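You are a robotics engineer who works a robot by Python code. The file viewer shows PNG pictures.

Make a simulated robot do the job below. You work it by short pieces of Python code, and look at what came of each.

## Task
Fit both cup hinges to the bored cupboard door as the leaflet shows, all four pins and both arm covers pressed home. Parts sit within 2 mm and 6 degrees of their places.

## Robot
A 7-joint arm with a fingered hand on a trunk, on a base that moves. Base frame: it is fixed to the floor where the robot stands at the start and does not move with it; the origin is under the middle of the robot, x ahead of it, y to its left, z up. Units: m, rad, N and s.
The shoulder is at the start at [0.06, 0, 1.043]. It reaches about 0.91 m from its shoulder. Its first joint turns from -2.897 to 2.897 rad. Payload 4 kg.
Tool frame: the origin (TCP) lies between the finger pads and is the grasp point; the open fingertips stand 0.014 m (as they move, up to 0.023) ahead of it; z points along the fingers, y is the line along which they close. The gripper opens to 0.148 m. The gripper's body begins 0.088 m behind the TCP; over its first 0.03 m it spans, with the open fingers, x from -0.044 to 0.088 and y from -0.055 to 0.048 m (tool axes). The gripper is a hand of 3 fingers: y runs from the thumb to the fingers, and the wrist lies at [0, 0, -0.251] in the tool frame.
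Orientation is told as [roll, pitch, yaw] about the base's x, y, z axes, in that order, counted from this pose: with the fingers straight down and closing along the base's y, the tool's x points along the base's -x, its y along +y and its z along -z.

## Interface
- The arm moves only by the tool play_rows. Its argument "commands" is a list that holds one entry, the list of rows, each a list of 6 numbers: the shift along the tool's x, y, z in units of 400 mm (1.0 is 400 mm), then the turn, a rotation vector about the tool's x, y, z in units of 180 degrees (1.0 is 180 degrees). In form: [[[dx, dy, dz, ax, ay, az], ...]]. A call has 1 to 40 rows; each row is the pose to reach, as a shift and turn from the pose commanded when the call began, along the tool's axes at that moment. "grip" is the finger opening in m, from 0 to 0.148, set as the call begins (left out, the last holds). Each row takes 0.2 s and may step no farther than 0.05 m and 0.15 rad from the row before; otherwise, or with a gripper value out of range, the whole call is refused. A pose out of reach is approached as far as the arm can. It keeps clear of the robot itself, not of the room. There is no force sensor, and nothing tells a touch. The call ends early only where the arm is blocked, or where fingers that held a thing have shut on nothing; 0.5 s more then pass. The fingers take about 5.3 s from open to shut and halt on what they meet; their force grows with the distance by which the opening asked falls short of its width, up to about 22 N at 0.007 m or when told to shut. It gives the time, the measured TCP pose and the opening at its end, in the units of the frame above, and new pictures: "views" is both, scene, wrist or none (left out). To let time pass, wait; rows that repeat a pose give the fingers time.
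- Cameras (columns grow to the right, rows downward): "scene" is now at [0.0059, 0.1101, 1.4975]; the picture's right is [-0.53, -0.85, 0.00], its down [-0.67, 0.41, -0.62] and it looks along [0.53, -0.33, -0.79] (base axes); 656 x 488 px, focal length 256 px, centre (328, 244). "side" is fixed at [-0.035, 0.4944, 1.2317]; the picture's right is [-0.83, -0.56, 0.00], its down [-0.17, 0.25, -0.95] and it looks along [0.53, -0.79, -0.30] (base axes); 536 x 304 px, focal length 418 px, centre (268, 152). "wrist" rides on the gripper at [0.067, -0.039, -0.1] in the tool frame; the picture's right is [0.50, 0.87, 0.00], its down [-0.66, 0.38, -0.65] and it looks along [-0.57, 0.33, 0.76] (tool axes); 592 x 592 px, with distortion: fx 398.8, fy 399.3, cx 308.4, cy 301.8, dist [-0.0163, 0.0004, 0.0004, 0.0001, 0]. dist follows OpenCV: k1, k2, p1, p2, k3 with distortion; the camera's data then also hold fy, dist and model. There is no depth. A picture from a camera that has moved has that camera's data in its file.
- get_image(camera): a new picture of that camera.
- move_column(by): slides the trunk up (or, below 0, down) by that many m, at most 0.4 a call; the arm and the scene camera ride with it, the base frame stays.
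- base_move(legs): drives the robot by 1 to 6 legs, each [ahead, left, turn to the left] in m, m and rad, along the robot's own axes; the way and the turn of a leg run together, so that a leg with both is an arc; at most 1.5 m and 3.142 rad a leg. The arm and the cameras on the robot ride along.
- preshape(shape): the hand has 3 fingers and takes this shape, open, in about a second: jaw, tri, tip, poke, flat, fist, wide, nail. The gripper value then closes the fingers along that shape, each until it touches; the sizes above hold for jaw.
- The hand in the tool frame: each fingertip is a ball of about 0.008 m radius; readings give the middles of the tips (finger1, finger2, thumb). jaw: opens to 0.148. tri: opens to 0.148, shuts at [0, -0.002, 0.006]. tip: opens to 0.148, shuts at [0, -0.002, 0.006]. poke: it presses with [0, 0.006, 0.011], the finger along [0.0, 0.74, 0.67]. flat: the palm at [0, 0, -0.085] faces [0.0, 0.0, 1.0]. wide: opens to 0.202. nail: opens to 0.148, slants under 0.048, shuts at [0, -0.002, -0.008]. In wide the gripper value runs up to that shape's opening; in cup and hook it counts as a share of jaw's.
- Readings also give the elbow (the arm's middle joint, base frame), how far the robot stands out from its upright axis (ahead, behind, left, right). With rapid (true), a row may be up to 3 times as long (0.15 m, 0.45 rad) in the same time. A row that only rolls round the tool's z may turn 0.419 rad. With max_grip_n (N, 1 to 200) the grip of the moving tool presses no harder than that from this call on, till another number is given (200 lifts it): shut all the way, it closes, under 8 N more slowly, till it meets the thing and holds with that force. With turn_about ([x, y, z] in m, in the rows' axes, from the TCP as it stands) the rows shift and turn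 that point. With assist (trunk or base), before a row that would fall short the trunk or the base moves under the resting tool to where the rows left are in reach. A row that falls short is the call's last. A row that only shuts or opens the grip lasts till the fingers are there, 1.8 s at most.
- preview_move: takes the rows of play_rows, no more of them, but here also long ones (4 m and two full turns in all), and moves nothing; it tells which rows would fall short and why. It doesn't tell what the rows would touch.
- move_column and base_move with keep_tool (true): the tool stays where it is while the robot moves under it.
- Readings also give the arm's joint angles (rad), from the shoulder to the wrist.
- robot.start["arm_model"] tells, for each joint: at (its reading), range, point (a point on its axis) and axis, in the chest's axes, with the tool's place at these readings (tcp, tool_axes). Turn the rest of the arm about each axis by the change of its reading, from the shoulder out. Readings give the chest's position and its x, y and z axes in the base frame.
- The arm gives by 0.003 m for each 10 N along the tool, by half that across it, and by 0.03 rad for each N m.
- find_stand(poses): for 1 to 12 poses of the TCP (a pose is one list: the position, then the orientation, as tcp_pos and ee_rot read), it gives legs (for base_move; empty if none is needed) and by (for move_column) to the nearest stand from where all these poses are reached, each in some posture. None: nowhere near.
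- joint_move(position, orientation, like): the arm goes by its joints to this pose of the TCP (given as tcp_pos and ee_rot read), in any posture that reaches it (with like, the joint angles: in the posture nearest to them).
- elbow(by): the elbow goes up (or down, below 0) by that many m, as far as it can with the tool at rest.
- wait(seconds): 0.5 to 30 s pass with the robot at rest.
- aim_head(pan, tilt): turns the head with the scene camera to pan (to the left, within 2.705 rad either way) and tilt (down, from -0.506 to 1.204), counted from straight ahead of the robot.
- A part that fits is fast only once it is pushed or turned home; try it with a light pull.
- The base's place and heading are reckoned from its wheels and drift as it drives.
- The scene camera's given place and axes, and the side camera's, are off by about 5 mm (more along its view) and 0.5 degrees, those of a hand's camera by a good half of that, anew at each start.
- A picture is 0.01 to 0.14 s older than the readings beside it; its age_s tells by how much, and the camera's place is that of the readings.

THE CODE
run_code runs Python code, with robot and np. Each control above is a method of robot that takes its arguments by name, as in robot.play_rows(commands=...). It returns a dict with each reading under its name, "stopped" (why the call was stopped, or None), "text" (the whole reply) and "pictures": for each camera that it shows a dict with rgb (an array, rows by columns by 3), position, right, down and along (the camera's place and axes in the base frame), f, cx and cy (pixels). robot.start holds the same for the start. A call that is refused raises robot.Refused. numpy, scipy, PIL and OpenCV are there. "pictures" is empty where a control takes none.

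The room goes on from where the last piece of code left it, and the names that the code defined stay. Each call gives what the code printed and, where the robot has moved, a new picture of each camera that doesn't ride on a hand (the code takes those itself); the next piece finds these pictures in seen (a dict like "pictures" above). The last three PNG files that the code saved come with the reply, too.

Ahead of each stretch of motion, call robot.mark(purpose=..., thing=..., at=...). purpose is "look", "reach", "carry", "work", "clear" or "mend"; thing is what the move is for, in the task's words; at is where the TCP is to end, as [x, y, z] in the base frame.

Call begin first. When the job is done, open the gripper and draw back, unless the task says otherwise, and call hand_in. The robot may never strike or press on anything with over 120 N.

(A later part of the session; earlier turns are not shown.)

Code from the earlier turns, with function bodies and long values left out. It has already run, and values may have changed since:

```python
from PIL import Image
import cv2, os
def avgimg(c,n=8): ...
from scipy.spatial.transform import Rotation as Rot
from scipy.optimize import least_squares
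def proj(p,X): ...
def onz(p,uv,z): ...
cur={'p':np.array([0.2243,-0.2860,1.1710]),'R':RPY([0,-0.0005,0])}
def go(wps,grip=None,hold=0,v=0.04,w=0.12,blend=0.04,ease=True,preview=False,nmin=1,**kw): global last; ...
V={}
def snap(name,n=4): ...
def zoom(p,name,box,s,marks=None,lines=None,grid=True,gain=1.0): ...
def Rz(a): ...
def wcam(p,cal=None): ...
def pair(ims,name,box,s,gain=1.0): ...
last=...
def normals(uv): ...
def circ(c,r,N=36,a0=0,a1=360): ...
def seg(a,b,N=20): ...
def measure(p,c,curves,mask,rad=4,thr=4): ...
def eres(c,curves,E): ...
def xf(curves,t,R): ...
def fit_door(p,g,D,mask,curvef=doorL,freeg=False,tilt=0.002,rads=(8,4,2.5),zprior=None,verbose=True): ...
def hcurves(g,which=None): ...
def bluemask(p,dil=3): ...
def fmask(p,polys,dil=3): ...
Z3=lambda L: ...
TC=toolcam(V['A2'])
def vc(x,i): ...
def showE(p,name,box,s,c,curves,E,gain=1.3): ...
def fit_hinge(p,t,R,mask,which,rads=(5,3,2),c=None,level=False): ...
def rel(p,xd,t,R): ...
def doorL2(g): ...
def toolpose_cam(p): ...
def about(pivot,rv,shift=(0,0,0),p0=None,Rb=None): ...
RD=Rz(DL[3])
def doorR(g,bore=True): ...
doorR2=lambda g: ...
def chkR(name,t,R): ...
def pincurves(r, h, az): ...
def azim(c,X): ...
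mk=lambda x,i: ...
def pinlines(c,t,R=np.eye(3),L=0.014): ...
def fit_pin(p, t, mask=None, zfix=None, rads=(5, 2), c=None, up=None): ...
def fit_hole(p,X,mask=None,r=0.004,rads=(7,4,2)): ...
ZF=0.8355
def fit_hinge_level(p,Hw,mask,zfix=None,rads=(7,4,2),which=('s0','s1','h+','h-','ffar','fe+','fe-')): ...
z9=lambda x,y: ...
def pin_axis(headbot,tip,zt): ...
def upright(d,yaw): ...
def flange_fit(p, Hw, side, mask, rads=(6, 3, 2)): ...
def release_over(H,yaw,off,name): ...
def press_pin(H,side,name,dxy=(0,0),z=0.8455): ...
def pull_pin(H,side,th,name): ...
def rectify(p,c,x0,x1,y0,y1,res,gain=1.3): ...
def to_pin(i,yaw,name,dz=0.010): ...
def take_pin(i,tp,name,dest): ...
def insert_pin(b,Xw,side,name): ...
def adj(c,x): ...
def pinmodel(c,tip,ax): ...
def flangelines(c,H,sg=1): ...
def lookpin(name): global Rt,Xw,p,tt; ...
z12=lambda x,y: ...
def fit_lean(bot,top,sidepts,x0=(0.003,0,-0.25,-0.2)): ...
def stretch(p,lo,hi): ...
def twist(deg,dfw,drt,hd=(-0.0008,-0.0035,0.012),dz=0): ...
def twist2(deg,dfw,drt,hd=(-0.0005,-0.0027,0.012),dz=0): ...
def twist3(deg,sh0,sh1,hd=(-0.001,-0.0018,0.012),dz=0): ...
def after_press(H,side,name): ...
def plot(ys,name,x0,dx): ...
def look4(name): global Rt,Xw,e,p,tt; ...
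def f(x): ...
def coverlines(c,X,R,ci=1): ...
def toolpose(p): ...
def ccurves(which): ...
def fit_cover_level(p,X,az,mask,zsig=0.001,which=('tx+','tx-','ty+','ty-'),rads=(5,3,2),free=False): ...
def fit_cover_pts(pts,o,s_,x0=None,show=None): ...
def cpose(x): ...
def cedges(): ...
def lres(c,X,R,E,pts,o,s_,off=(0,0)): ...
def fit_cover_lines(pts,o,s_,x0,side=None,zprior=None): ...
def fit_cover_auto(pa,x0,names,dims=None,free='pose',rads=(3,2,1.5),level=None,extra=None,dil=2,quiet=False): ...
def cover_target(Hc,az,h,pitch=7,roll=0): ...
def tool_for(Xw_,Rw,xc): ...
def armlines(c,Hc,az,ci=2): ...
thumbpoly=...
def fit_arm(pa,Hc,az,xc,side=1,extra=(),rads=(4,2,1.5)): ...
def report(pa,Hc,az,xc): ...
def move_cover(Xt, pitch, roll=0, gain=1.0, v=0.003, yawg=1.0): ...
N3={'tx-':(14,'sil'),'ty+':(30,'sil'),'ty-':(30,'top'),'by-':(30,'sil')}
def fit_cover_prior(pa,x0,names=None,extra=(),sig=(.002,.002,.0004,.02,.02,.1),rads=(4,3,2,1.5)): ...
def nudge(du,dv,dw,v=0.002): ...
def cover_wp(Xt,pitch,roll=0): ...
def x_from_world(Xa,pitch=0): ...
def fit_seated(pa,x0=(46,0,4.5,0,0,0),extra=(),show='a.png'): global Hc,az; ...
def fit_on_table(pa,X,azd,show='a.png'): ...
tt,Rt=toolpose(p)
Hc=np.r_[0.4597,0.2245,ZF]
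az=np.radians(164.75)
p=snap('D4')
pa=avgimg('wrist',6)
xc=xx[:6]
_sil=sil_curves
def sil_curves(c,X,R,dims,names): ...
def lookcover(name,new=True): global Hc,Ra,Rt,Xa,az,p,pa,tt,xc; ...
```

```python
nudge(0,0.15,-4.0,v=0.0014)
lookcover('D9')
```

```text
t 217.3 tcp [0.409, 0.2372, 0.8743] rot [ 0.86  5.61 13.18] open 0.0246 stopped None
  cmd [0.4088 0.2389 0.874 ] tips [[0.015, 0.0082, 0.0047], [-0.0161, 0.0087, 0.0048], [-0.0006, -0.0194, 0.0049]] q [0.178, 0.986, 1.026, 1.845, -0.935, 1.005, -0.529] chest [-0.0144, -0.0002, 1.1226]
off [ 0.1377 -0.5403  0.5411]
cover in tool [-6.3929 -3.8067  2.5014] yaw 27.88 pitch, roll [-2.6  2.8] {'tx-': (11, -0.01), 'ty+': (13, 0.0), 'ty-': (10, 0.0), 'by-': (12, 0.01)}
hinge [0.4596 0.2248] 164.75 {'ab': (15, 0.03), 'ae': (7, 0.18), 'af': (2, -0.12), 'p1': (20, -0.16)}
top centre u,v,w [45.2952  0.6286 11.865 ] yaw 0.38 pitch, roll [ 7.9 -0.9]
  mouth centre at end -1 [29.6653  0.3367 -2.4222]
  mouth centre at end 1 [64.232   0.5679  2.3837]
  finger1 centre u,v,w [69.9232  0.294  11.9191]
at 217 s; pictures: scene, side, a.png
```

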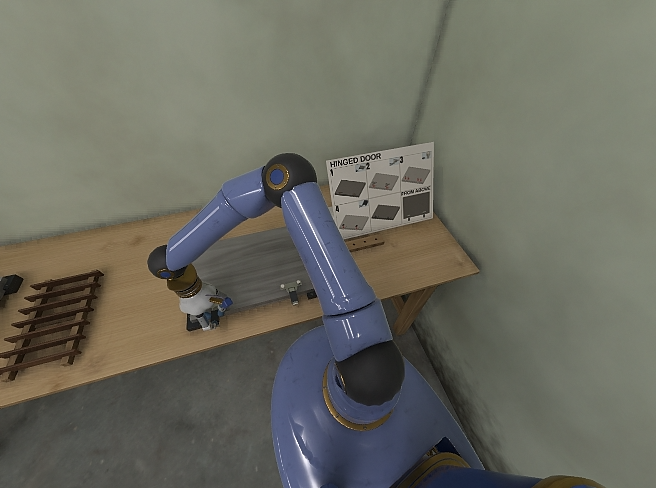

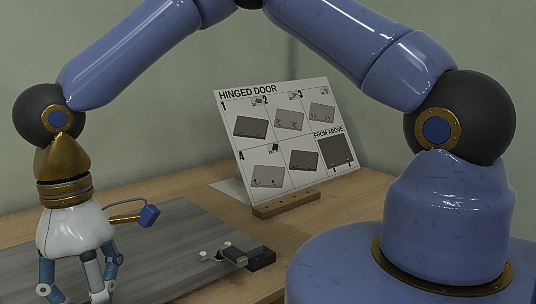

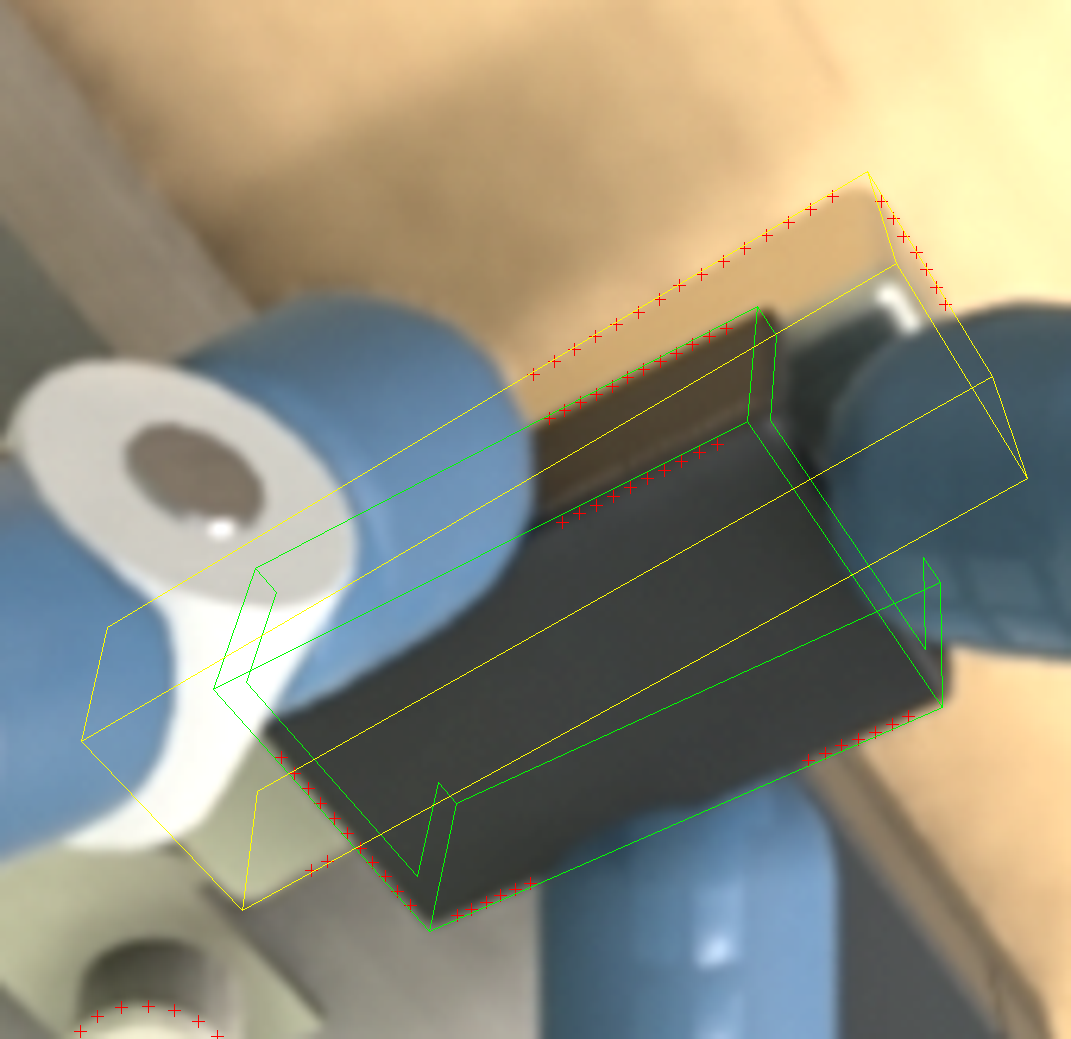

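```python
nudge(-0.2,-0.5,-2.9,v=0.0015)
lookcover('D10')
```

```text
t 217.9 tcp [0.4105, 0.2371, 0.8737] rot [ 0.86  5.61 13.18] open 0.0249 stopped None
  cmd [0.4091 0.2393 0.8711] tips [[0.015, 0.0082, 0.0047], [-0.0161, 0.0087, 0.0048], [-0.0006, -0.0194, 0.0049]] q [0.176, 0.991, 1.023, 1.843, -0.937, 1.004, -0.531] chest [-0.0147, -0.0003, 1.1227]
off [ 0.2066 -0.812   1.6126]
cover in tool [-6.2144 -3.7838  2.5476] yaw 29.34 pitch, roll [-3.   2.3] {'tx-': (11, -0.04), 'ty+': (13, -0.0), 'ty-': (11, 0.0), 'by-': (12, 0.0)}
hinge [0.4595 0.2253] 165.97 {'ab': (15, 0.04), 'ae': (8, 0.32), 'af': (2, 0.16), 'p1': (20, 0.35)}
top centre u,v,w [44.9141 -0.0594 10.0029] yaw -2.32 pitch, roll [ 8.2 -0.2]
  mouth centre at end -1 [29.3815  0.5305 -4.3808]
  mouth centre at end 1 [63.8907 -0.8664  0.636 ]
  finger1 centre u,v,w [69.3569 -0.9745 10.1046]
at 218 s; pictures: scene, side, a.png
```

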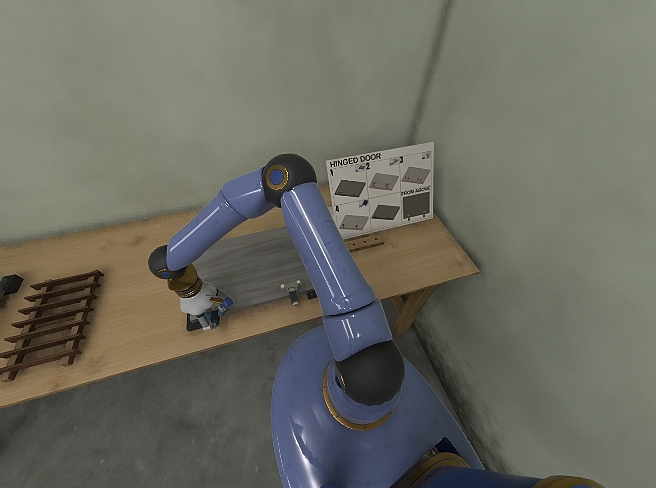

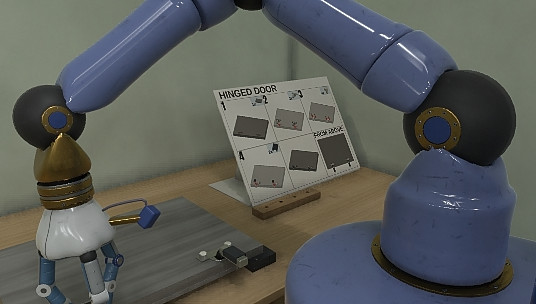

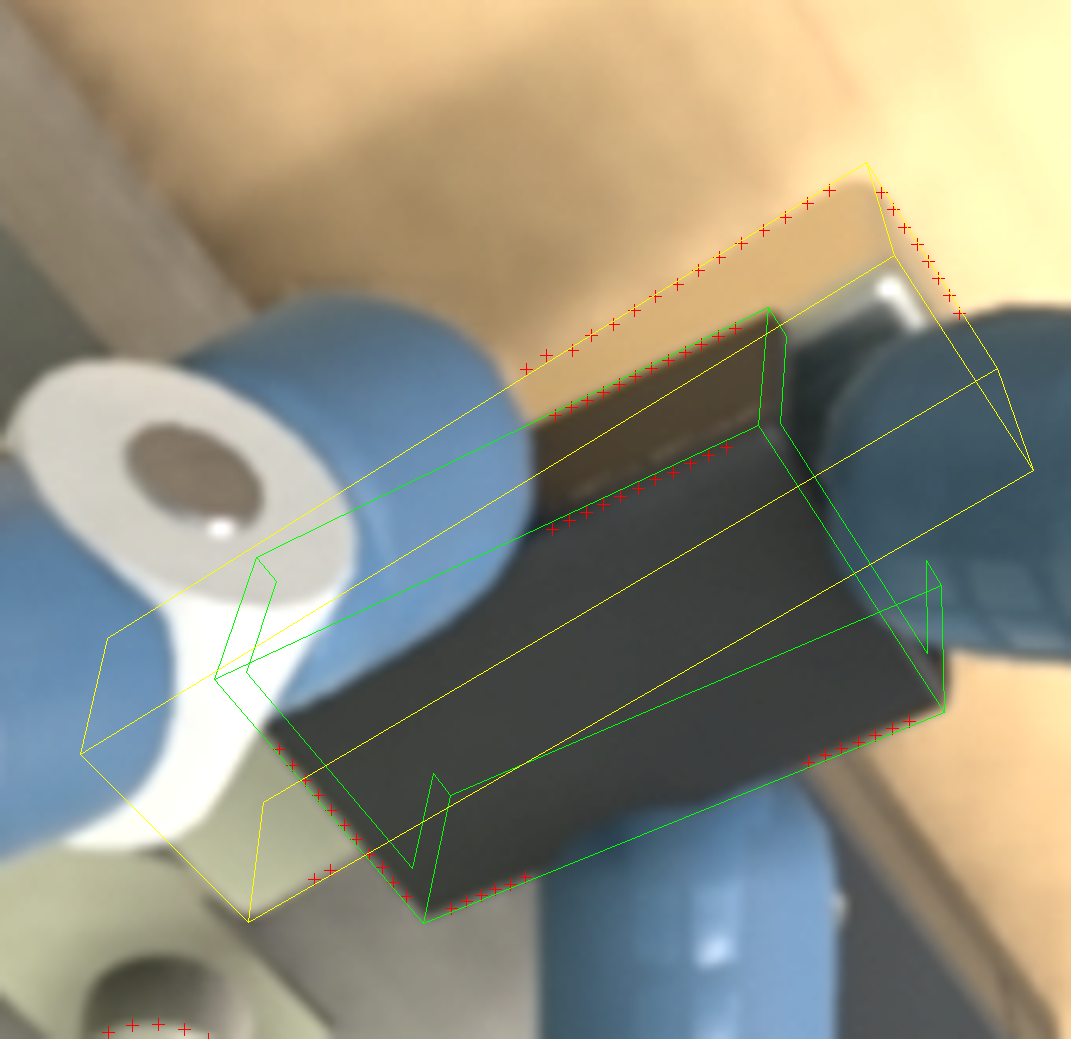

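```python
A=np.asarray(V['D9a']['rgb'],np.float32); B=np.asarray(V['D10a']['rgb'],np.float32); A8=np.asarray(V['D8a']['rgb'],np.float32)
def diffimg(A,B,name):
    D=np.clip(128+4*(B.mean(2)-A.mean(2)*B.mean()/A.mean()),0,255).astype(np.uint8); Image.fromarray(D).resize((1065,1065),Image.BICUBIC).save(name)
diffimg(A,B,'a.png'); diffimg(A8,A,'b.png')
zoom(V['D10a'],'c.png',(0,0,592,592),1.8,gain=1.2)
```

```text
at 218 s; pictures: a.png, b.png, c.png
```

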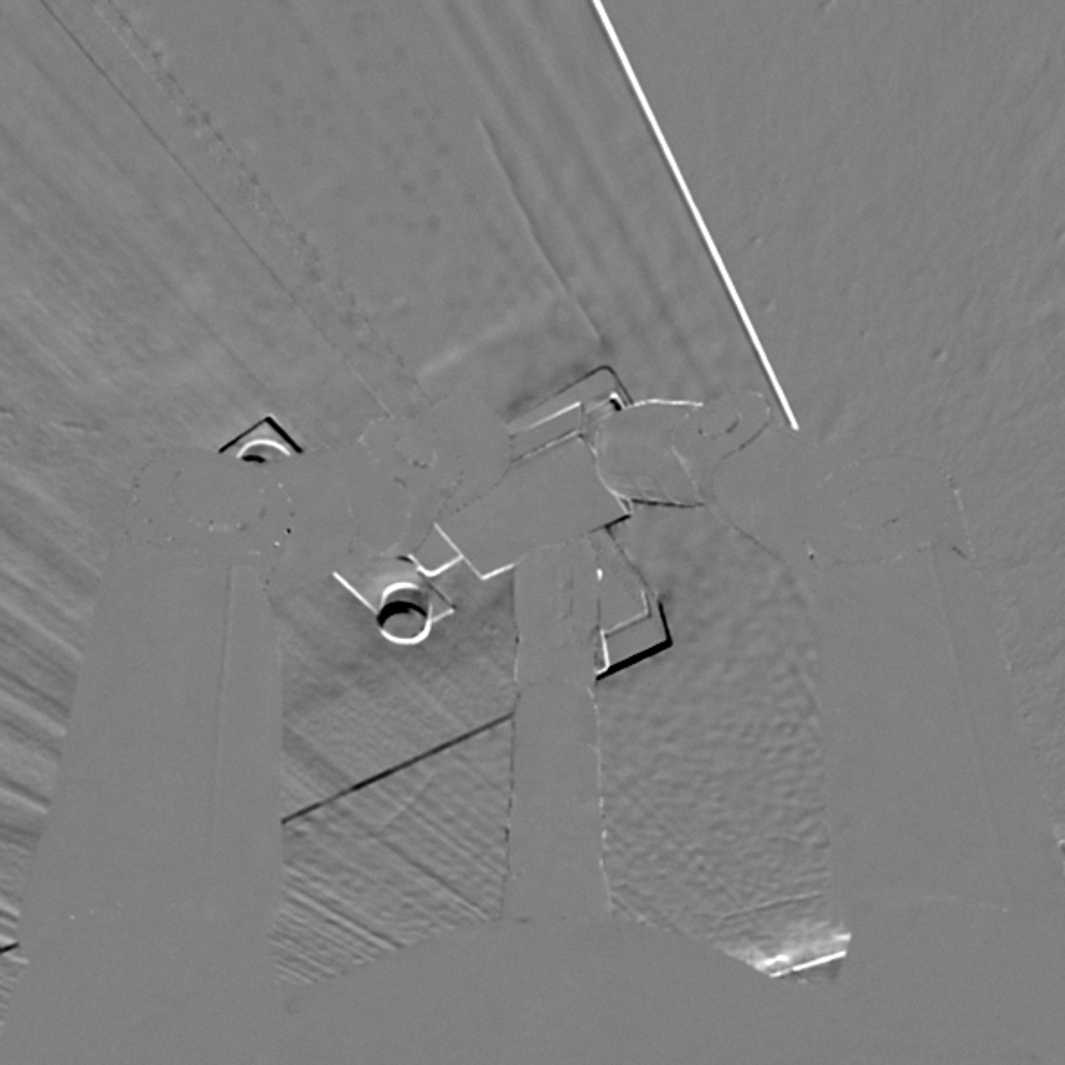

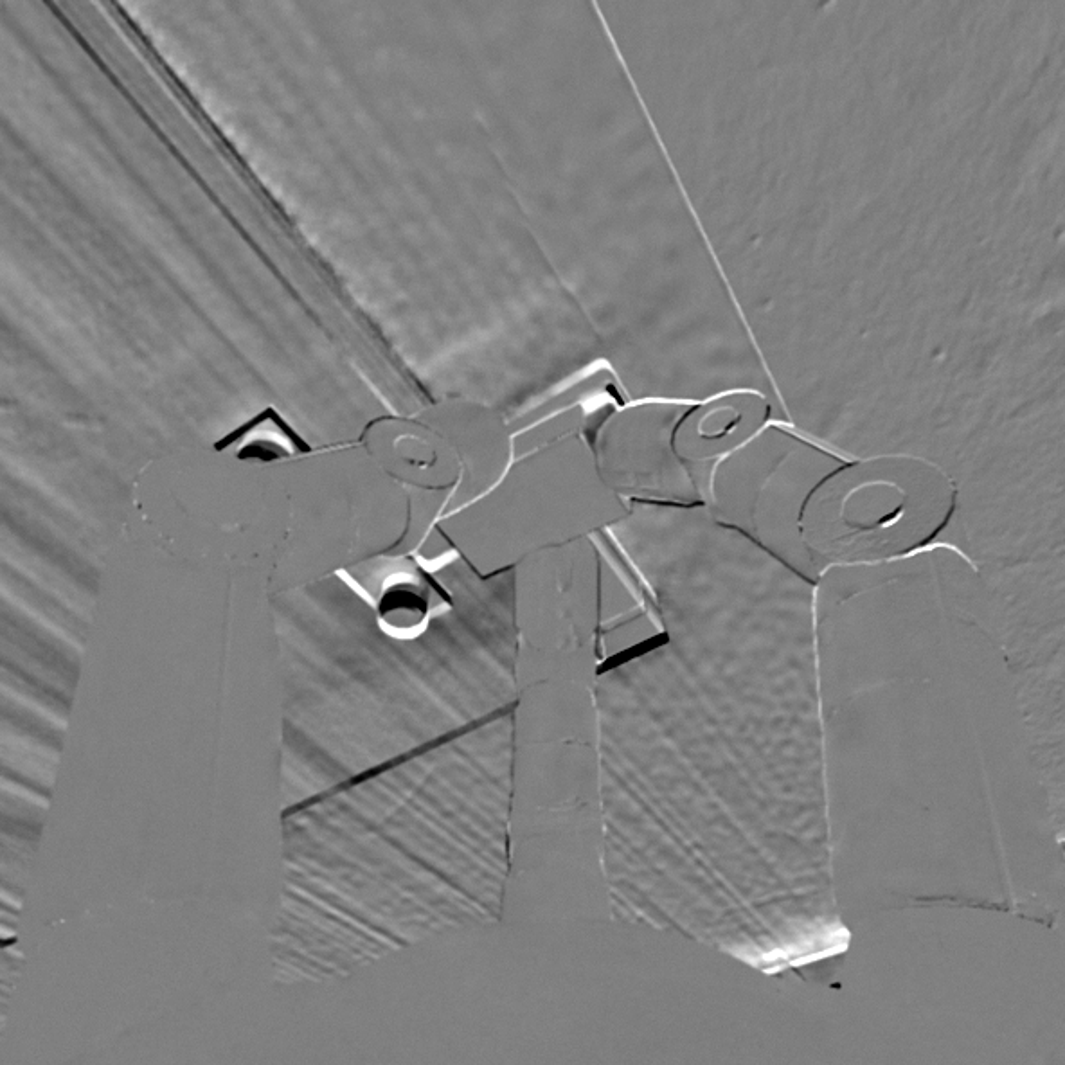

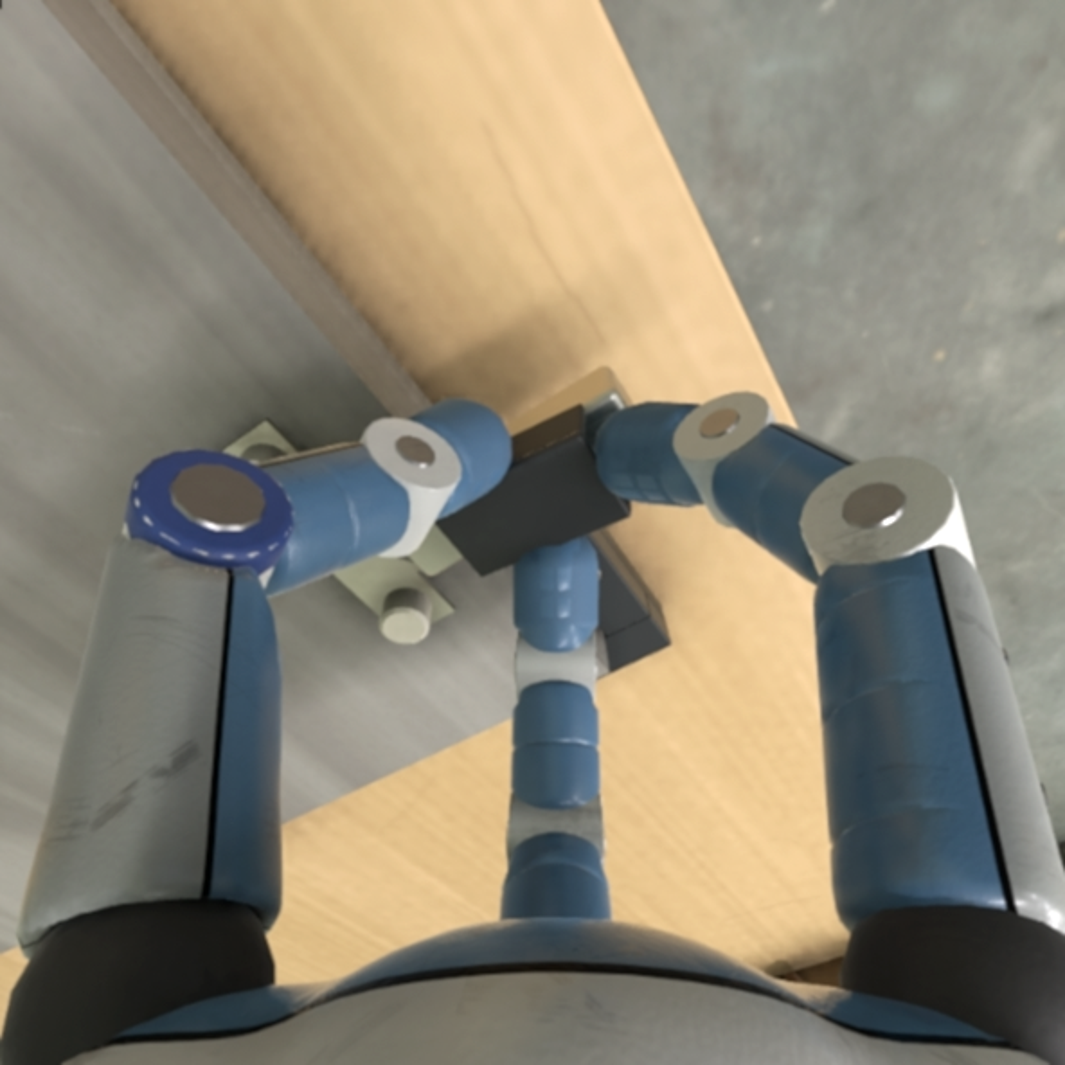

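```python
def fit_hinge6(pa,xc,Hc,az,extra=(),tilt=0.003):
    c=wcam(pa); hull=cv2.convexHull(np.vstack([l for l,_ in coverlines(TC,*cpose(xc))]).astype(np.float32))[:,0]
    mask=fmask(pa,[hull]+list(extra),3); x=np.r_[Hc,az,0,0]
    C={'ab':seg([.025,.0078,.0112],[.069,.0078,.0112],30),'ae':seg([.0713,.006,.0112],[.0713,-.006,.0112],10),'af':seg([.0165,-.0078,.0238],[.069,-.0078,.0238],50),'a0':seg([.0147,.006,.0238],[.0147,-.006,.0238],12),
       'p1':circ([-.0095,-.026,.0078],.0064,20),'ffar':seg([-.0186,.033,0],[-.0186,-.02,0],40),'fe+':seg([-.017,.0352,-.001],[-.002,.0352,-.001],12),'fn+':seg([-.0002,.033,-.001],[-.0002,.02,-.001],10)}
    mk=lambda x:xf(C,x[:3],Rz(x[3])@Rot.from_rotvec([x[4],x[5],0]).as_matrix())
    for rad in(4,2,1.5):
        E=measure(pa,c,mk(x),mask,rad,thr=1.2)
        def f(x):
            r=eres(c,mk(x),E)/0.4; return np.r_[r/np.sqrt(np.sqrt(1+r*r)),x[4:]/tilt]
        s=least_squares(f,x,x_scale=[1e-3]*3+[.02]*3); x=s.x
    print('hinge',x[:3],np.degrees(x[3:]).round(2),{k:(int(E[k][2].sum()),float(np.median(eres(c,{k:mk(x)[k]},E)).round(2)) if E[k][2].any() else 0) for k in E})
    return x
N4=dict(N3,**{'v+':(12,'sil')})
for k in['D5','D8','D9','D10']:
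    q=V[k+'a']; print(k,'tool z',toolpose(q)[0][2])
    x_,_=fit_cover_prior(q,xc,names=N4,extra=[thumbpoly],sig=(.003,.003,.002,.05,.05,.1))
    h=fit_hinge6(q,x_,Hc,np.radians(165),extra=[thumbpoly]); report(q,h[:3],h[3],x_)
for k in['C8','C9']:
    q=V[k+'a']; print(k,'tool z',toolpose(q)[0][2])
    x_,_=fit_cover_prior(q,np.r_[-.0063,-.0051,.002,0,0.02,np.radians(26)],names=N4,extra=[thumbpoly],sig=(.003,.003,.002,.05,.05,.1))
    h=fit_hinge6(q,x_,np.r_[0.3995,0.0025,ZF],np.radians(165.5),extra=[thumbpoly]); report(q,h[:3],h[3],x_)
pair([V['D9a'],V['D10a']],'a.png',(215,185,365,335),4.6,1.7); pair([V['C8a'],V['C9a']],'b.png',(215,185,365,335),4.6,1.7)
```

```text
D5 tool z 0.880170279565273
cover in tool [-5.4066 -3.9666  1.7399] yaw 30.21 pitch, roll [-1.5  1.5] {'tx-': (11, -0.02), 'ty+': (13, -0.11), 'ty-': (11, -0.09), 'by-': (13, 0.1), 'v+': (4, -0.26)}
hinge [0.4608 0.226  0.8347] [165.3    0.07  -0.05] {'ab': (15, 0.02), 'ae': (5, -1.19), 'af': (3, -0.29), 'a0': (1, 0.34), 'p1': (20, -0.1), 'ffar': (5, 0.18), 'fe+': (12, 0.07), 'fn+': (6, -0.09)}
top centre u,v,w [47.2081  2.684  19.0784] yaw -1.02 pitch, roll [7.1 0.2]
  mouth centre at end -1 [31.3751  3.0033  5.0171]
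  mouth centre at end 1 [66.003   2.3893  9.3231]
D8 tool z 0.8777729629048457
cover in tool [-5.1597 -3.8597  1.8992] yaw 29.51 pitch, roll [-1.2  2.5] {'tx-': (11, -0.05), 'ty+': (14, -0.1), 'ty-': (12, -0.01), 'by-': (13, 0.12), 'v+': (4, -0.23)}
hinge [0.4599 0.2247 0.8362] [165.4    0.2    0.05] {'ab': (15, -0.03), 'ae': (9, 0.29), 'af': (4, 0.76), 'a0': (1, -0.39), 'p1': (20, 0.22), 'ffar': (6, 0.15), 'fe+': (12, -0.15), 'fn+': (7, -0.39)}
top centre u,v,w [46.0677  0.0103 15.1426] yaw -1.94 pitch, roll [ 6.4 -0.3]
  mouth centre at end -1 [30.0862  0.4804  1.2548]
  mouth centre at end 1 [64.7444 -0.6965  5.1834]
D9 tool z 0.874527431819339
cover in tool [-5.3011 -3.6902  1.8306] yaw 29.68 pitch, roll [-0.   2.6] {'tx-': (11, -0.06), 'ty+': (13, -0.14), 'ty-': (11, -0.08), 'by-': (12, 0.11), 'v+': (3, -0.37)}
hinge [0.4601 0.2252 0.8353] [165.31   0.1    0.06] {'ab': (15, 0.01), 'ae': (7, 1.16), 'af': (5, 0.12), 'a0': (2, -0.19), 'p1': (20, -0.16), 'ffar': (9, 0.18), 'fe+': (10, -0.27), 'fn+': (5, -0.55)}
top centre u,v,w [46.629   1.099  12.8464] yaw -1.89 pitch, roll [ 5.2 -0.5]
  mouth centre at end -1 [30.356   1.5235 -0.7003]
  mouth centre at end 1 [65.0904  0.3745  2.4949]
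D10 tool z 0.8726988863107001
cover in tool [-5.3676 -3.7246  1.9433] yaw 30.52 pitch, roll [-1.3  2.1] {'tx-': (11, -0.13), 'ty+': (13, -0.13), 'ty-': (11, -0.02), 'by-': (13, 0.08), 'v+': (4, -0.28)}
hinge [0.4594 0.2253 0.8363] [166.44  -0.03   0.03] {'ab': (15, -0.06), 'ae': (8, 0.31), 'af': (6, 0.53), 'a0': (4, -0.15), 'p1': (20, 0.46), 'ffar': (10, 0.12), 'fe+': (8, -0.27), 'fn+': (4, -0.6)}
top centre u,v,w [45.534  -0.0821  9.8969] yaw -3.91 pitch, roll [6.6 0.1]
  mouth centre at end -1 [29.6116  1.028  -4.0224]
  mouth centre at end 1 [64.2012 -1.3372 -0.0259]
C8 tool z 0.8733892993647729
cover in tool [-6.6719 -5.2356  2.0384] yaw 24.71 pitch, roll [-2.9 -0.2] {'tx-': (11, -0.03), 'ty+': (15, 0.01), 'ty-': (10, -0.1), 'by-': (11, 0.03), 'v+': (0, 0)}
hinge [0.3998 0.0029 0.8353] [165.68  -0.01  -0.08] {'ab': (14, 0.03), 'ae': (10, 0.11), 'af': (5, 0.01), 'a0': (5, -0.01), 'p1': (20, -0.26), 'ffar': (11, 0.44), 'fe+': (4, -1.43), 'fn+': (3, -0.99)}
top centre u,v,w [43.8369  0.1076 10.6905] yaw 0.78 pitch, roll [11.9 -1.1]
  mouth centre at end -1 [29.2642 -0.3295 -4.6701]
  mouth centre at end 1 [63.3999  0.1347  2.5791]
C9 tool z 0.8720804333146918
cover in tool [-6.816  -5.3081  2.0824] yaw 25.33 pitch, roll [-4.3  0.2] {'tx-': (11, 0.01), 'ty+': (13, -0.0), 'ty-': (9, -0.06), 'by-': (11, 0.03), 'v+': (0, 0)}
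hinge [0.3993 0.0026 0.8354] [166.03  -0.04   0.03] {'ab': (14, 0.04), 'ae': (10, 0.07), 'af': (6, -0.0), 'a0': (6, 0.13), 'p1': (20, -0.17), 'ffar': (11, 0.28), 'fe+': (4, -1.42), 'fn+': (3, -1.25)}
top centre u,v,w [45.0628  0.1101  9.5551] yaw -0.23 pitch, roll [11.4 -0.8]
  mouth centre at end -1 [30.3434  0.0014 -5.6708]
  mouth centre at end 1 [64.5477 -0.1345  1.2616]
at 218 s; pictures: a.png, b.png
```

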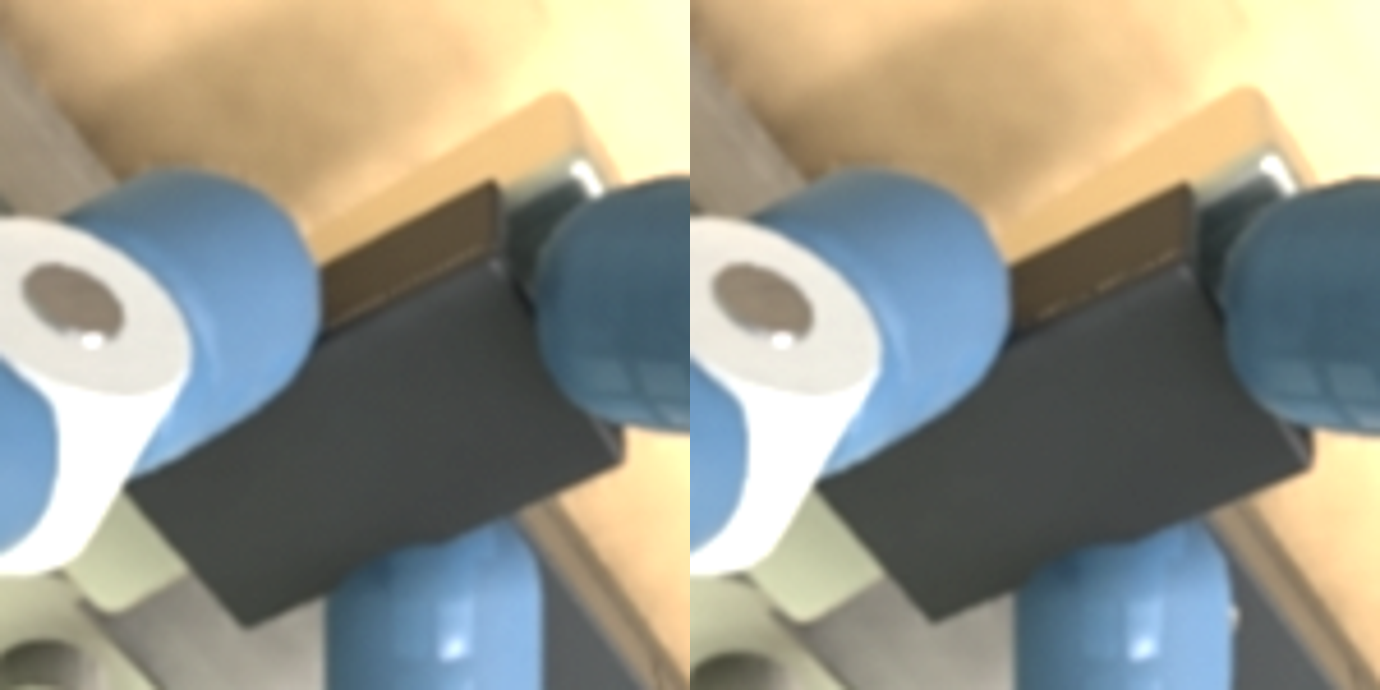

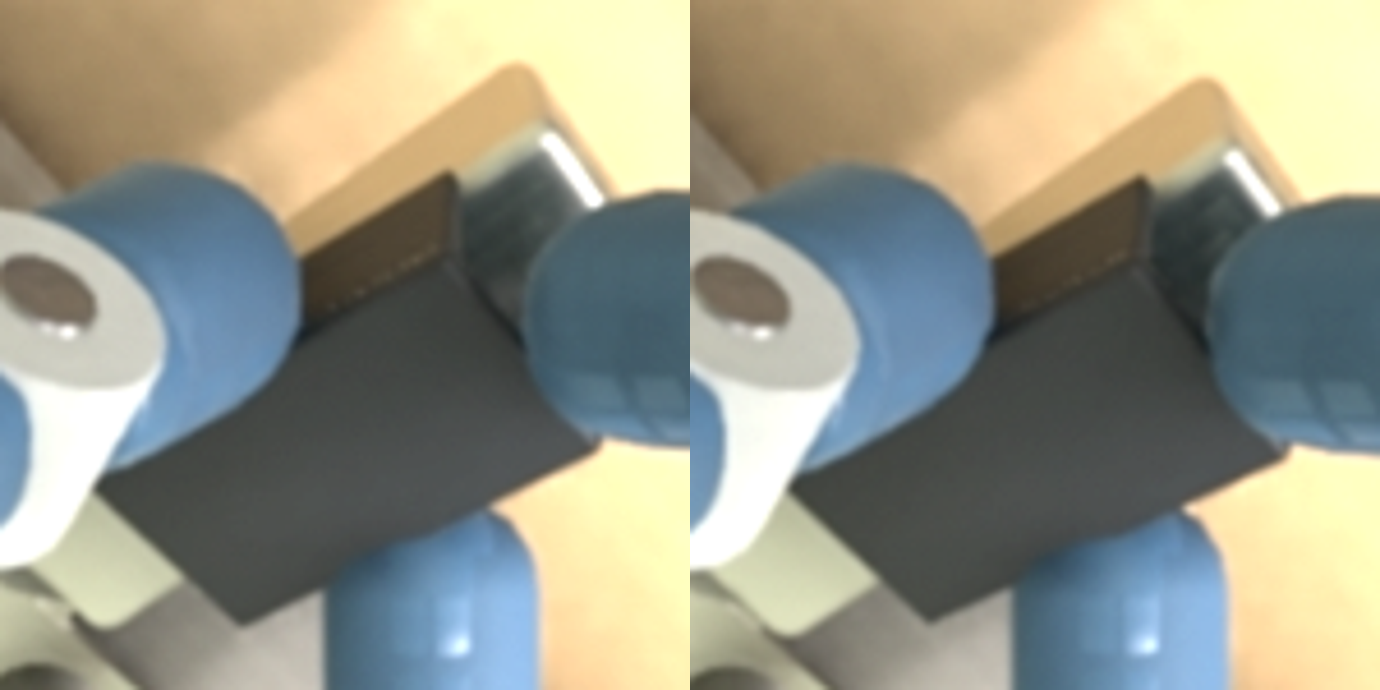

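```python
for k in['D5','D7','D8','D9','D10']:
    q=V[k+'a']; t_=toolpose(q)[0]; print(k,'tool',t_)
    h=fit_hinge6(q,xc,Hc,np.radians(165),extra=[thumbpoly],tilt=0.2)
def track(A,B,c,r=9):
    a=A.mean(2).astype(np.float32); b=B.mean(2).astype(np.float32); T=cv2.getRectSubPix(a,(2*r+1,2*r+1),c)
    f=lambda d:((lambda P:(P-P.mean())/P.std())(cv2.getRectSubPix(b,(2*r+1,2*r+1),(c[0]+d[0],c[1]+d[1])))-(T-T.mean())/T.std()).ravel()
    best=min(((np.sum(f((dx,dy))**2),dx,dy) for dx in np.arange(-4,4.01,.1) for dy in np.arange(-4,8.01,.1))); return np.array(best[1:])
feat={'bracket corner':((371,356),0.828),'LL pin':((223,347),0.8435),'LL flange corner':((250,337),ZF),'LR flange corner':((148,234),ZF),'arm inner corner':((238,316),0.8595),'arm outer corner':((336,207),0.8465),'table grain':((277,88),0.7985)}
c9,c10=wcam(V['D9a']),wcam(V['D10a'])
for k,(c_,z) in feat.items():
    X=onz(c9,np.array(c_,float),z); print(k,'seen',track(A,B,c_,8).round(1),'expected if still',(proj(c10,X)[0]-c_).round(1),'per mm up',(proj(c9,X+[0,0,.001])[0]-c_).round(1),'per mm u',(proj(c9,X+RD[:,0]*.001)[0]-c_).round(1),'per mm v',(proj(c9,X+RD[:,1]*.001)[0]-c_).round(1))
```

```text
D5 tool [0.4084 0.2378 0.8802]
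hinge [0.4604 0.2258 0.8352] [165.21   0.42   0.36] {'ab': (15, 0.02), 'ae': (3, 1.02), 'af': (4, 0.06), 'a0': (1, -0.29), 'p1': (20, 0.05), 'ffar': (5, 0.25), 'fe+': (12, -0.06), 'fn+': (6, -0.09)}
D7 tool [0.41   0.2405 0.8773]
hinge [0.46   0.2256 0.8351] [164.76   1.36   1.37] {'ab': (16, 0.0), 'ae': (10, 0.14), 'af': (3, 0.64), 'a0': (1, -1.31), 'p1': (20, -0.03), 'ffar': (5, 0.62), 'fe+': (12, -0.09), 'fn+': (7, -0.12)}
D8 tool [0.4096 0.2389 0.8778]
hinge [0.4602 0.2247 0.8356] [165.03   1.13   1.06] {'ab': (15, 0.06), 'ae': (9, 0.2), 'af': (4, 0.68), 'a0': (2, -1.49), 'p1': (20, 0.23), 'ffar': (6, 0.32), 'fe+': (12, -0.11), 'fn+': (6, -0.15)}
D9 tool [0.4089 0.2383 0.8745]
hinge [0.4601 0.2251 0.8354] [165.23   0.55   0.33] {'ab': (15, 0.02), 'ae': (7, 1.04), 'af': (5, 0.29), 'a0': (3, -0.28), 'p1': (20, -0.25), 'ffar': (8, 0.29), 'fe+': (9, -0.39), 'fn+': (5, -0.19)}
D10 tool [0.4093 0.2385 0.8727]
hinge [0.4594 0.2254 0.8362] [166.39  -0.3    0.03] {'ab': (15, -0.05), 'ae': (8, 0.3), 'af': (6, 0.35), 'a0': (3, -0.28), 'p1': (20, 0.46), 'ffar': (10, 0.1), 'fe+': (9, -0.2), 'fn+': (4, -0.9)}
bracket corner seen [1.9 2.3] expected if still [0.9 2. ] per mm up [0.3 1.3] per mm u [ 1.6 -0.8] per mm v [-0.8 -1.1]
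LL pin seen [0.9 2.9] expected if still [-0.3  2.1] per mm up [-0.2  1.4] per mm u [ 1.7 -0.9] per mm v [-1.3 -1.3]
LL flange corner seen [1.3 1.7] expected if still [-0.  2.] per mm up [-0.1  1.3] per mm u [ 1.6 -0.9] per mm v [-1.2 -1.3]
LR flange corner seen [-1.6  2.3] expected if still [-1.1  1.2] per mm up [-0.6  1.1] per mm u [ 1.8 -1.2] per mm v [-1.8 -1.9]
arm inner corner seen [0.4 2. ] expected if still [-0.1  2.1] per mm up [-0.2  1.5] per mm u [ 2.  -1.1] per mm v [-1.5 -1.6]
arm outer corner seen [ 0.1 -1.2] expected if still [1. 1.] per mm up [0.3 1.1] per mm u [ 2.3 -1.4] per mm v [-1.3 -2.1]
table grain seen [1.6 0.4] expected if still [ 0.3 -0.2] per mm up [-0.   0.4] per mm u [ 2.  -1.4] per mm v [-1.3 -2.2]
at 218 s; pictures: none, as the robot has not moved
```

```python
piv=Hc+Rz(az)@np.array([0.031,0,0.022])+(cur['p']-tt)
go([about(piv,np.radians([0,0,2.6]),Rz(az)@np.array([0,-0.0005,0.0]))],v=0.001,w=0.025,ease=False)
N3=N4
lookcover('D11')
h=fit_hinge6(pa,xc,Hc,az,extra=[thumbpoly]); report(pa,h[:3],h[3],xc)
```

```text
t 218.6 tcp [0.4105, 0.237, 0.8735] rot [ 0.86  5.73 15.81] open 0.0249 stopped None
  cmd [0.409  0.2389 0.8711] tips [[0.0138, 0.0089, 0.0047], [-0.0169, 0.0096, 0.0052], [-0.0006, -0.0194, 0.0049]] q [0.178, 0.998, 1.028, 1.84, -0.941, 1.014, -0.574] chest [-0.0146, -0.0003, 1.1226]
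off [ 0.3138 -0.928   1.3752]
cover in tool [-5.8004 -3.734   2.2423] yaw 31.6 pitch, roll [-2.7  1.4] {'tx-': (11, -0.18), 'ty+': (13, -0.09), 'ty-': (11, -0.04), 'by-': (13, 0.02), 'v+': (4, -0.4)}
hinge [0.46   0.2253] 166.62 {'ab': (15, 0.09), 'ae': (7, 0.65), 'af': (2, -0.08), 'p1': (20, 0.19)}
top centre u,v,w [45.5983 -0.0903 10.0857] yaw -2.65 pitch, roll [8.1 0.9]
  mouth centre at end -1 [30.0371  0.8187 -4.2505]
  mouth centre at end 1 [64.5526 -0.7763  0.6639]
  finger1 centre u,v,w [69.0017 -1.5214  9.8217]
hinge [0.4598 0.2254 0.8363] [167.16   0.03   0.07] {'ab': (15, -0.04), 'ae': (8, 0.23), 'af': (6, 0.56), 'a0': (3, -0.02), 'p1': (20, 0.55), 'ffar': (8, 0.14), 'fe+': (10, -0.14), 'fn+': (5, -0.54)}
top centre u,v,w [45.3859 -0.4433  9.2919] yaw -3.18 pitch, roll [8.1 0.9]
  mouth centre at end -1 [29.8339  0.6109 -5.0443]
  mouth centre at end 1 [64.3329 -1.3063 -0.1299]
at 219 s; pictures: scene, side, a.png
```

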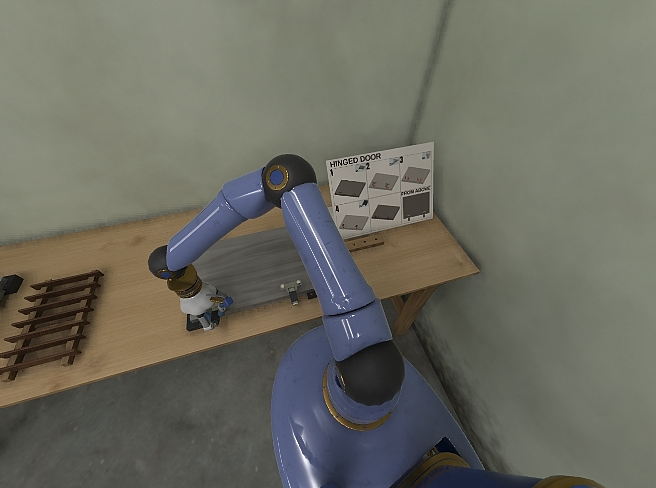

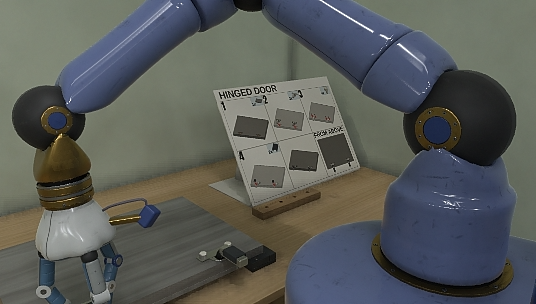

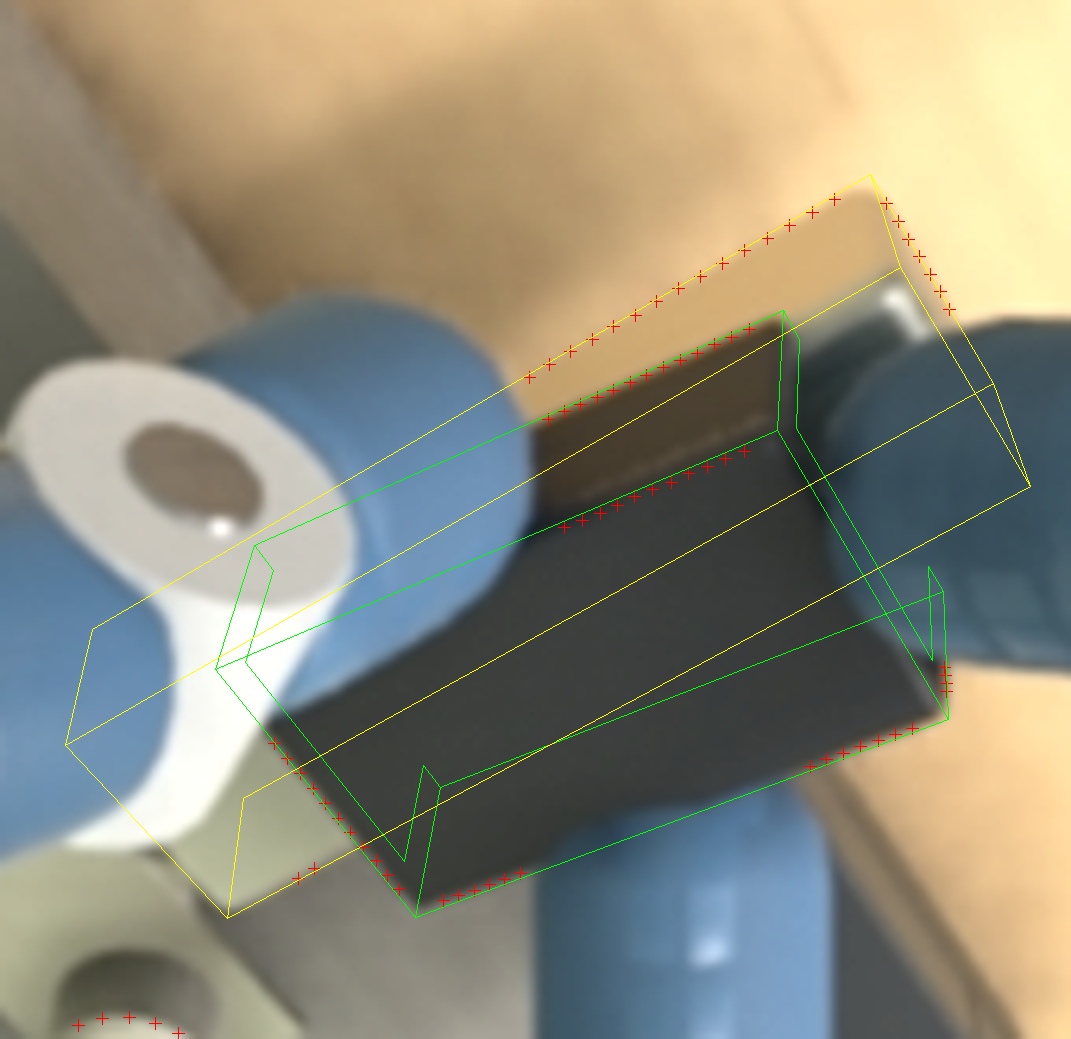

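```python
robot.mark(purpose="mend",thing="left hinge back square, with its cover",at=list(map(float,cur['p']+[0.0005,0.002,0])))
piv=Hc+Rz(az)@np.array([0.045,0,0.022])+(cur['p']-tt)
go([about(piv,np.radians([0,0,-2.8]),Rz(az)@np.array([0,-0.0019,0.0003]))],v=0.001,w=0.025,ease=False)
lookcover('D12')
h=fit_hinge6(pa,xc,Hc,az,extra=[thumbpoly]); report(pa,h[:3],h[3],xc)
```

```text
t 219.4 tcp [0.4083, 0.2397, 0.8746] rot [ 0.63  5.67 13.01] open 0.0249 stopped None
  cmd [0.4095 0.2411 0.8714] tips [[0.0152, 0.0078, 0.0049], [-0.0158, 0.0086, 0.0059], [-0.0006, -0.0194, 0.0049]] q [0.169, 0.99, 1.019, 1.84, -0.934, 1.005, -0.529] chest [-0.0145, -0.0006, 1.1226]
off [-0.9938 -1.1309  1.3492]
cover in tool [-5.7131 -4.117   2.1907] yaw 30.26 pitch, roll [-1.8  1.3] {'tx-': (11, -0.07), 'ty+': (13, -0.11), 'ty-': (11, -0.01), 'by-': (12, 0.12), 'v+': (3, -0.61)}
hinge [0.4594 0.2254] 165.4 {'ab': (14, 0.01), 'ae': (7, 0.47), 'af': (3, 0.01), 'p1': (20, -0.08)}
top centre u,v,w [46.15   -0.1079 10.4405] yaw -2.74 pitch, roll [7. 1.]
  mouth centre at end -1 [30.3314  0.8652 -3.6068]
  mouth centre at end 1 [64.9285 -0.7889  0.6729]
  finger1 centre u,v,w [70.355  -0.8816  9.9595]
hinge [0.4594 0.2254 0.8362] [165.75   0.03   0.1 ] {'ab': (14, -0.04), 'ae': (7, 0.49), 'af': (6, 0.33), 'a0': (4, -0.15), 'p1': (20, 0.03), 'ffar': (9, 0.12), 'fe+': (8, -0.58), 'fn+': (5, -0.83)}
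top centre u,v,w [46.0992 -0.4123  9.7032] yaw -3.09 pitch, roll [7. 1.]
  mouth centre at end -1 [30.2869  0.6587 -4.3441]
  mouth centre at end 1 [64.8731 -1.2094 -0.0644]
at 219 s; pictures: scene, side, a.png
```

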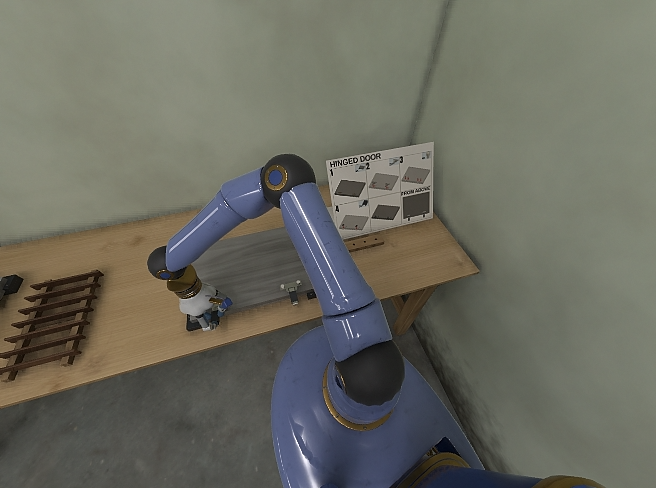

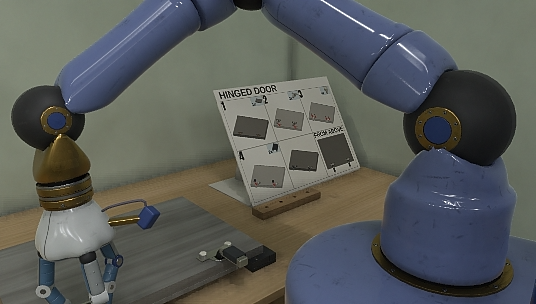

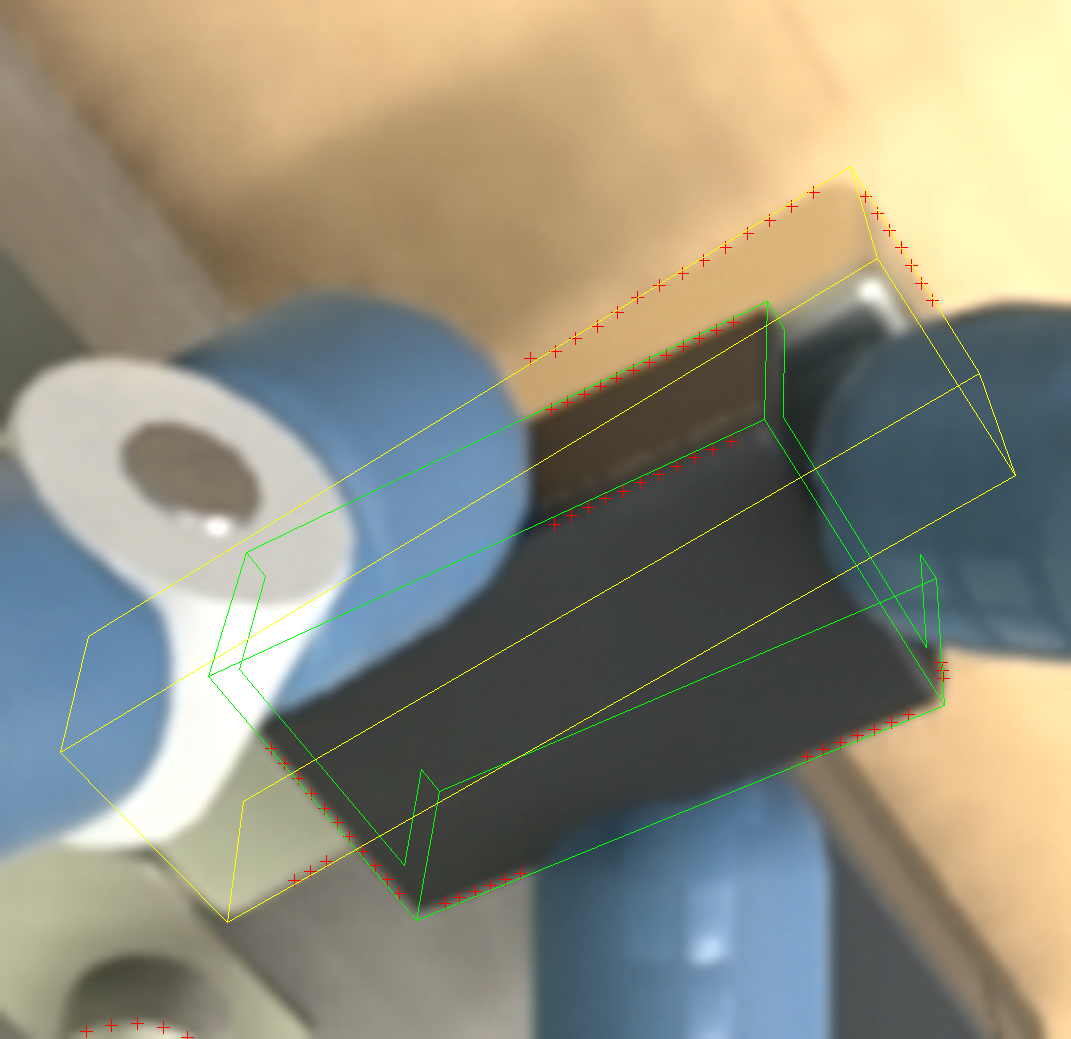

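```python
nudge(-0.7,-0.4,1.0)
lookcover('D13')
h=fit_hinge6(pa,xc,Hc,az,extra=[thumbpoly]); report(pa,h[:3],h[3],xc)
```

```text
t 219.9 tcp [0.411, 0.2404, 0.8745] rot [ 0.63  5.67 13.12] open 0.0245 stopped None
  cmd [0.4103 0.2413 0.8724] tips [[0.0152, 0.0078, 0.0049], [-0.0158, 0.0086, 0.0059], [-0.0006, -0.0194, 0.0049]] q [0.168, 0.991, 1.019, 1.831, -0.93, 1.011, -0.534] chest [-0.0144, -0.0001, 1.1225]
off [ 0.4096 -0.9829  1.2553]
cover in tool [-5.3621 -3.9345  2.1393] yaw 30.81 pitch, roll [-1.3  1.7] {'tx-': (11, -0.07), 'ty+': (13, -0.14), 'ty-': (12, -0.05), 'by-': (13, 0.11), 'v+': (4, -0.31)}
hinge [0.4606 0.2255] 164.3 {'ab': (15, 0.02), 'ae': (7, 0.07), 'af': (2, -0.13), 'p1': (20, 0.03)}
top centre u,v,w [45.6928  0.1942 11.4337] yaw -2.14 pitch, roll [6.6 0.7]
  mouth centre at end -1 [29.746   0.9268 -2.4827]
  mouth centre at end 1 [64.3929 -0.3664  1.5092]
  finger1 centre u,v,w [69.5195 -0.1068 10.8697]
hinge [0.4605 0.2253 0.8366] [164.74   0.27  -0.01] {'ab': (15, -0.17), 'ae': (7, 0.16), 'af': (5, 0.58), 'a0': (2, -0.4), 'p1': (20, 0.57), 'ffar': (8, -0.13), 'fe+': (11, -0.01), 'fn+': (6, -0.6)}
top centre u,v,w [45.6176 -0.3648 10.3574] yaw -2.57 pitch, roll [6.6 0.7]
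  mouth centre at end -1 [29.6769  0.4891 -3.559 ]
  mouth centre at end 1 [64.3129 -1.0675  0.4329]
at 220 s; pictures: scene, side, a.png
```

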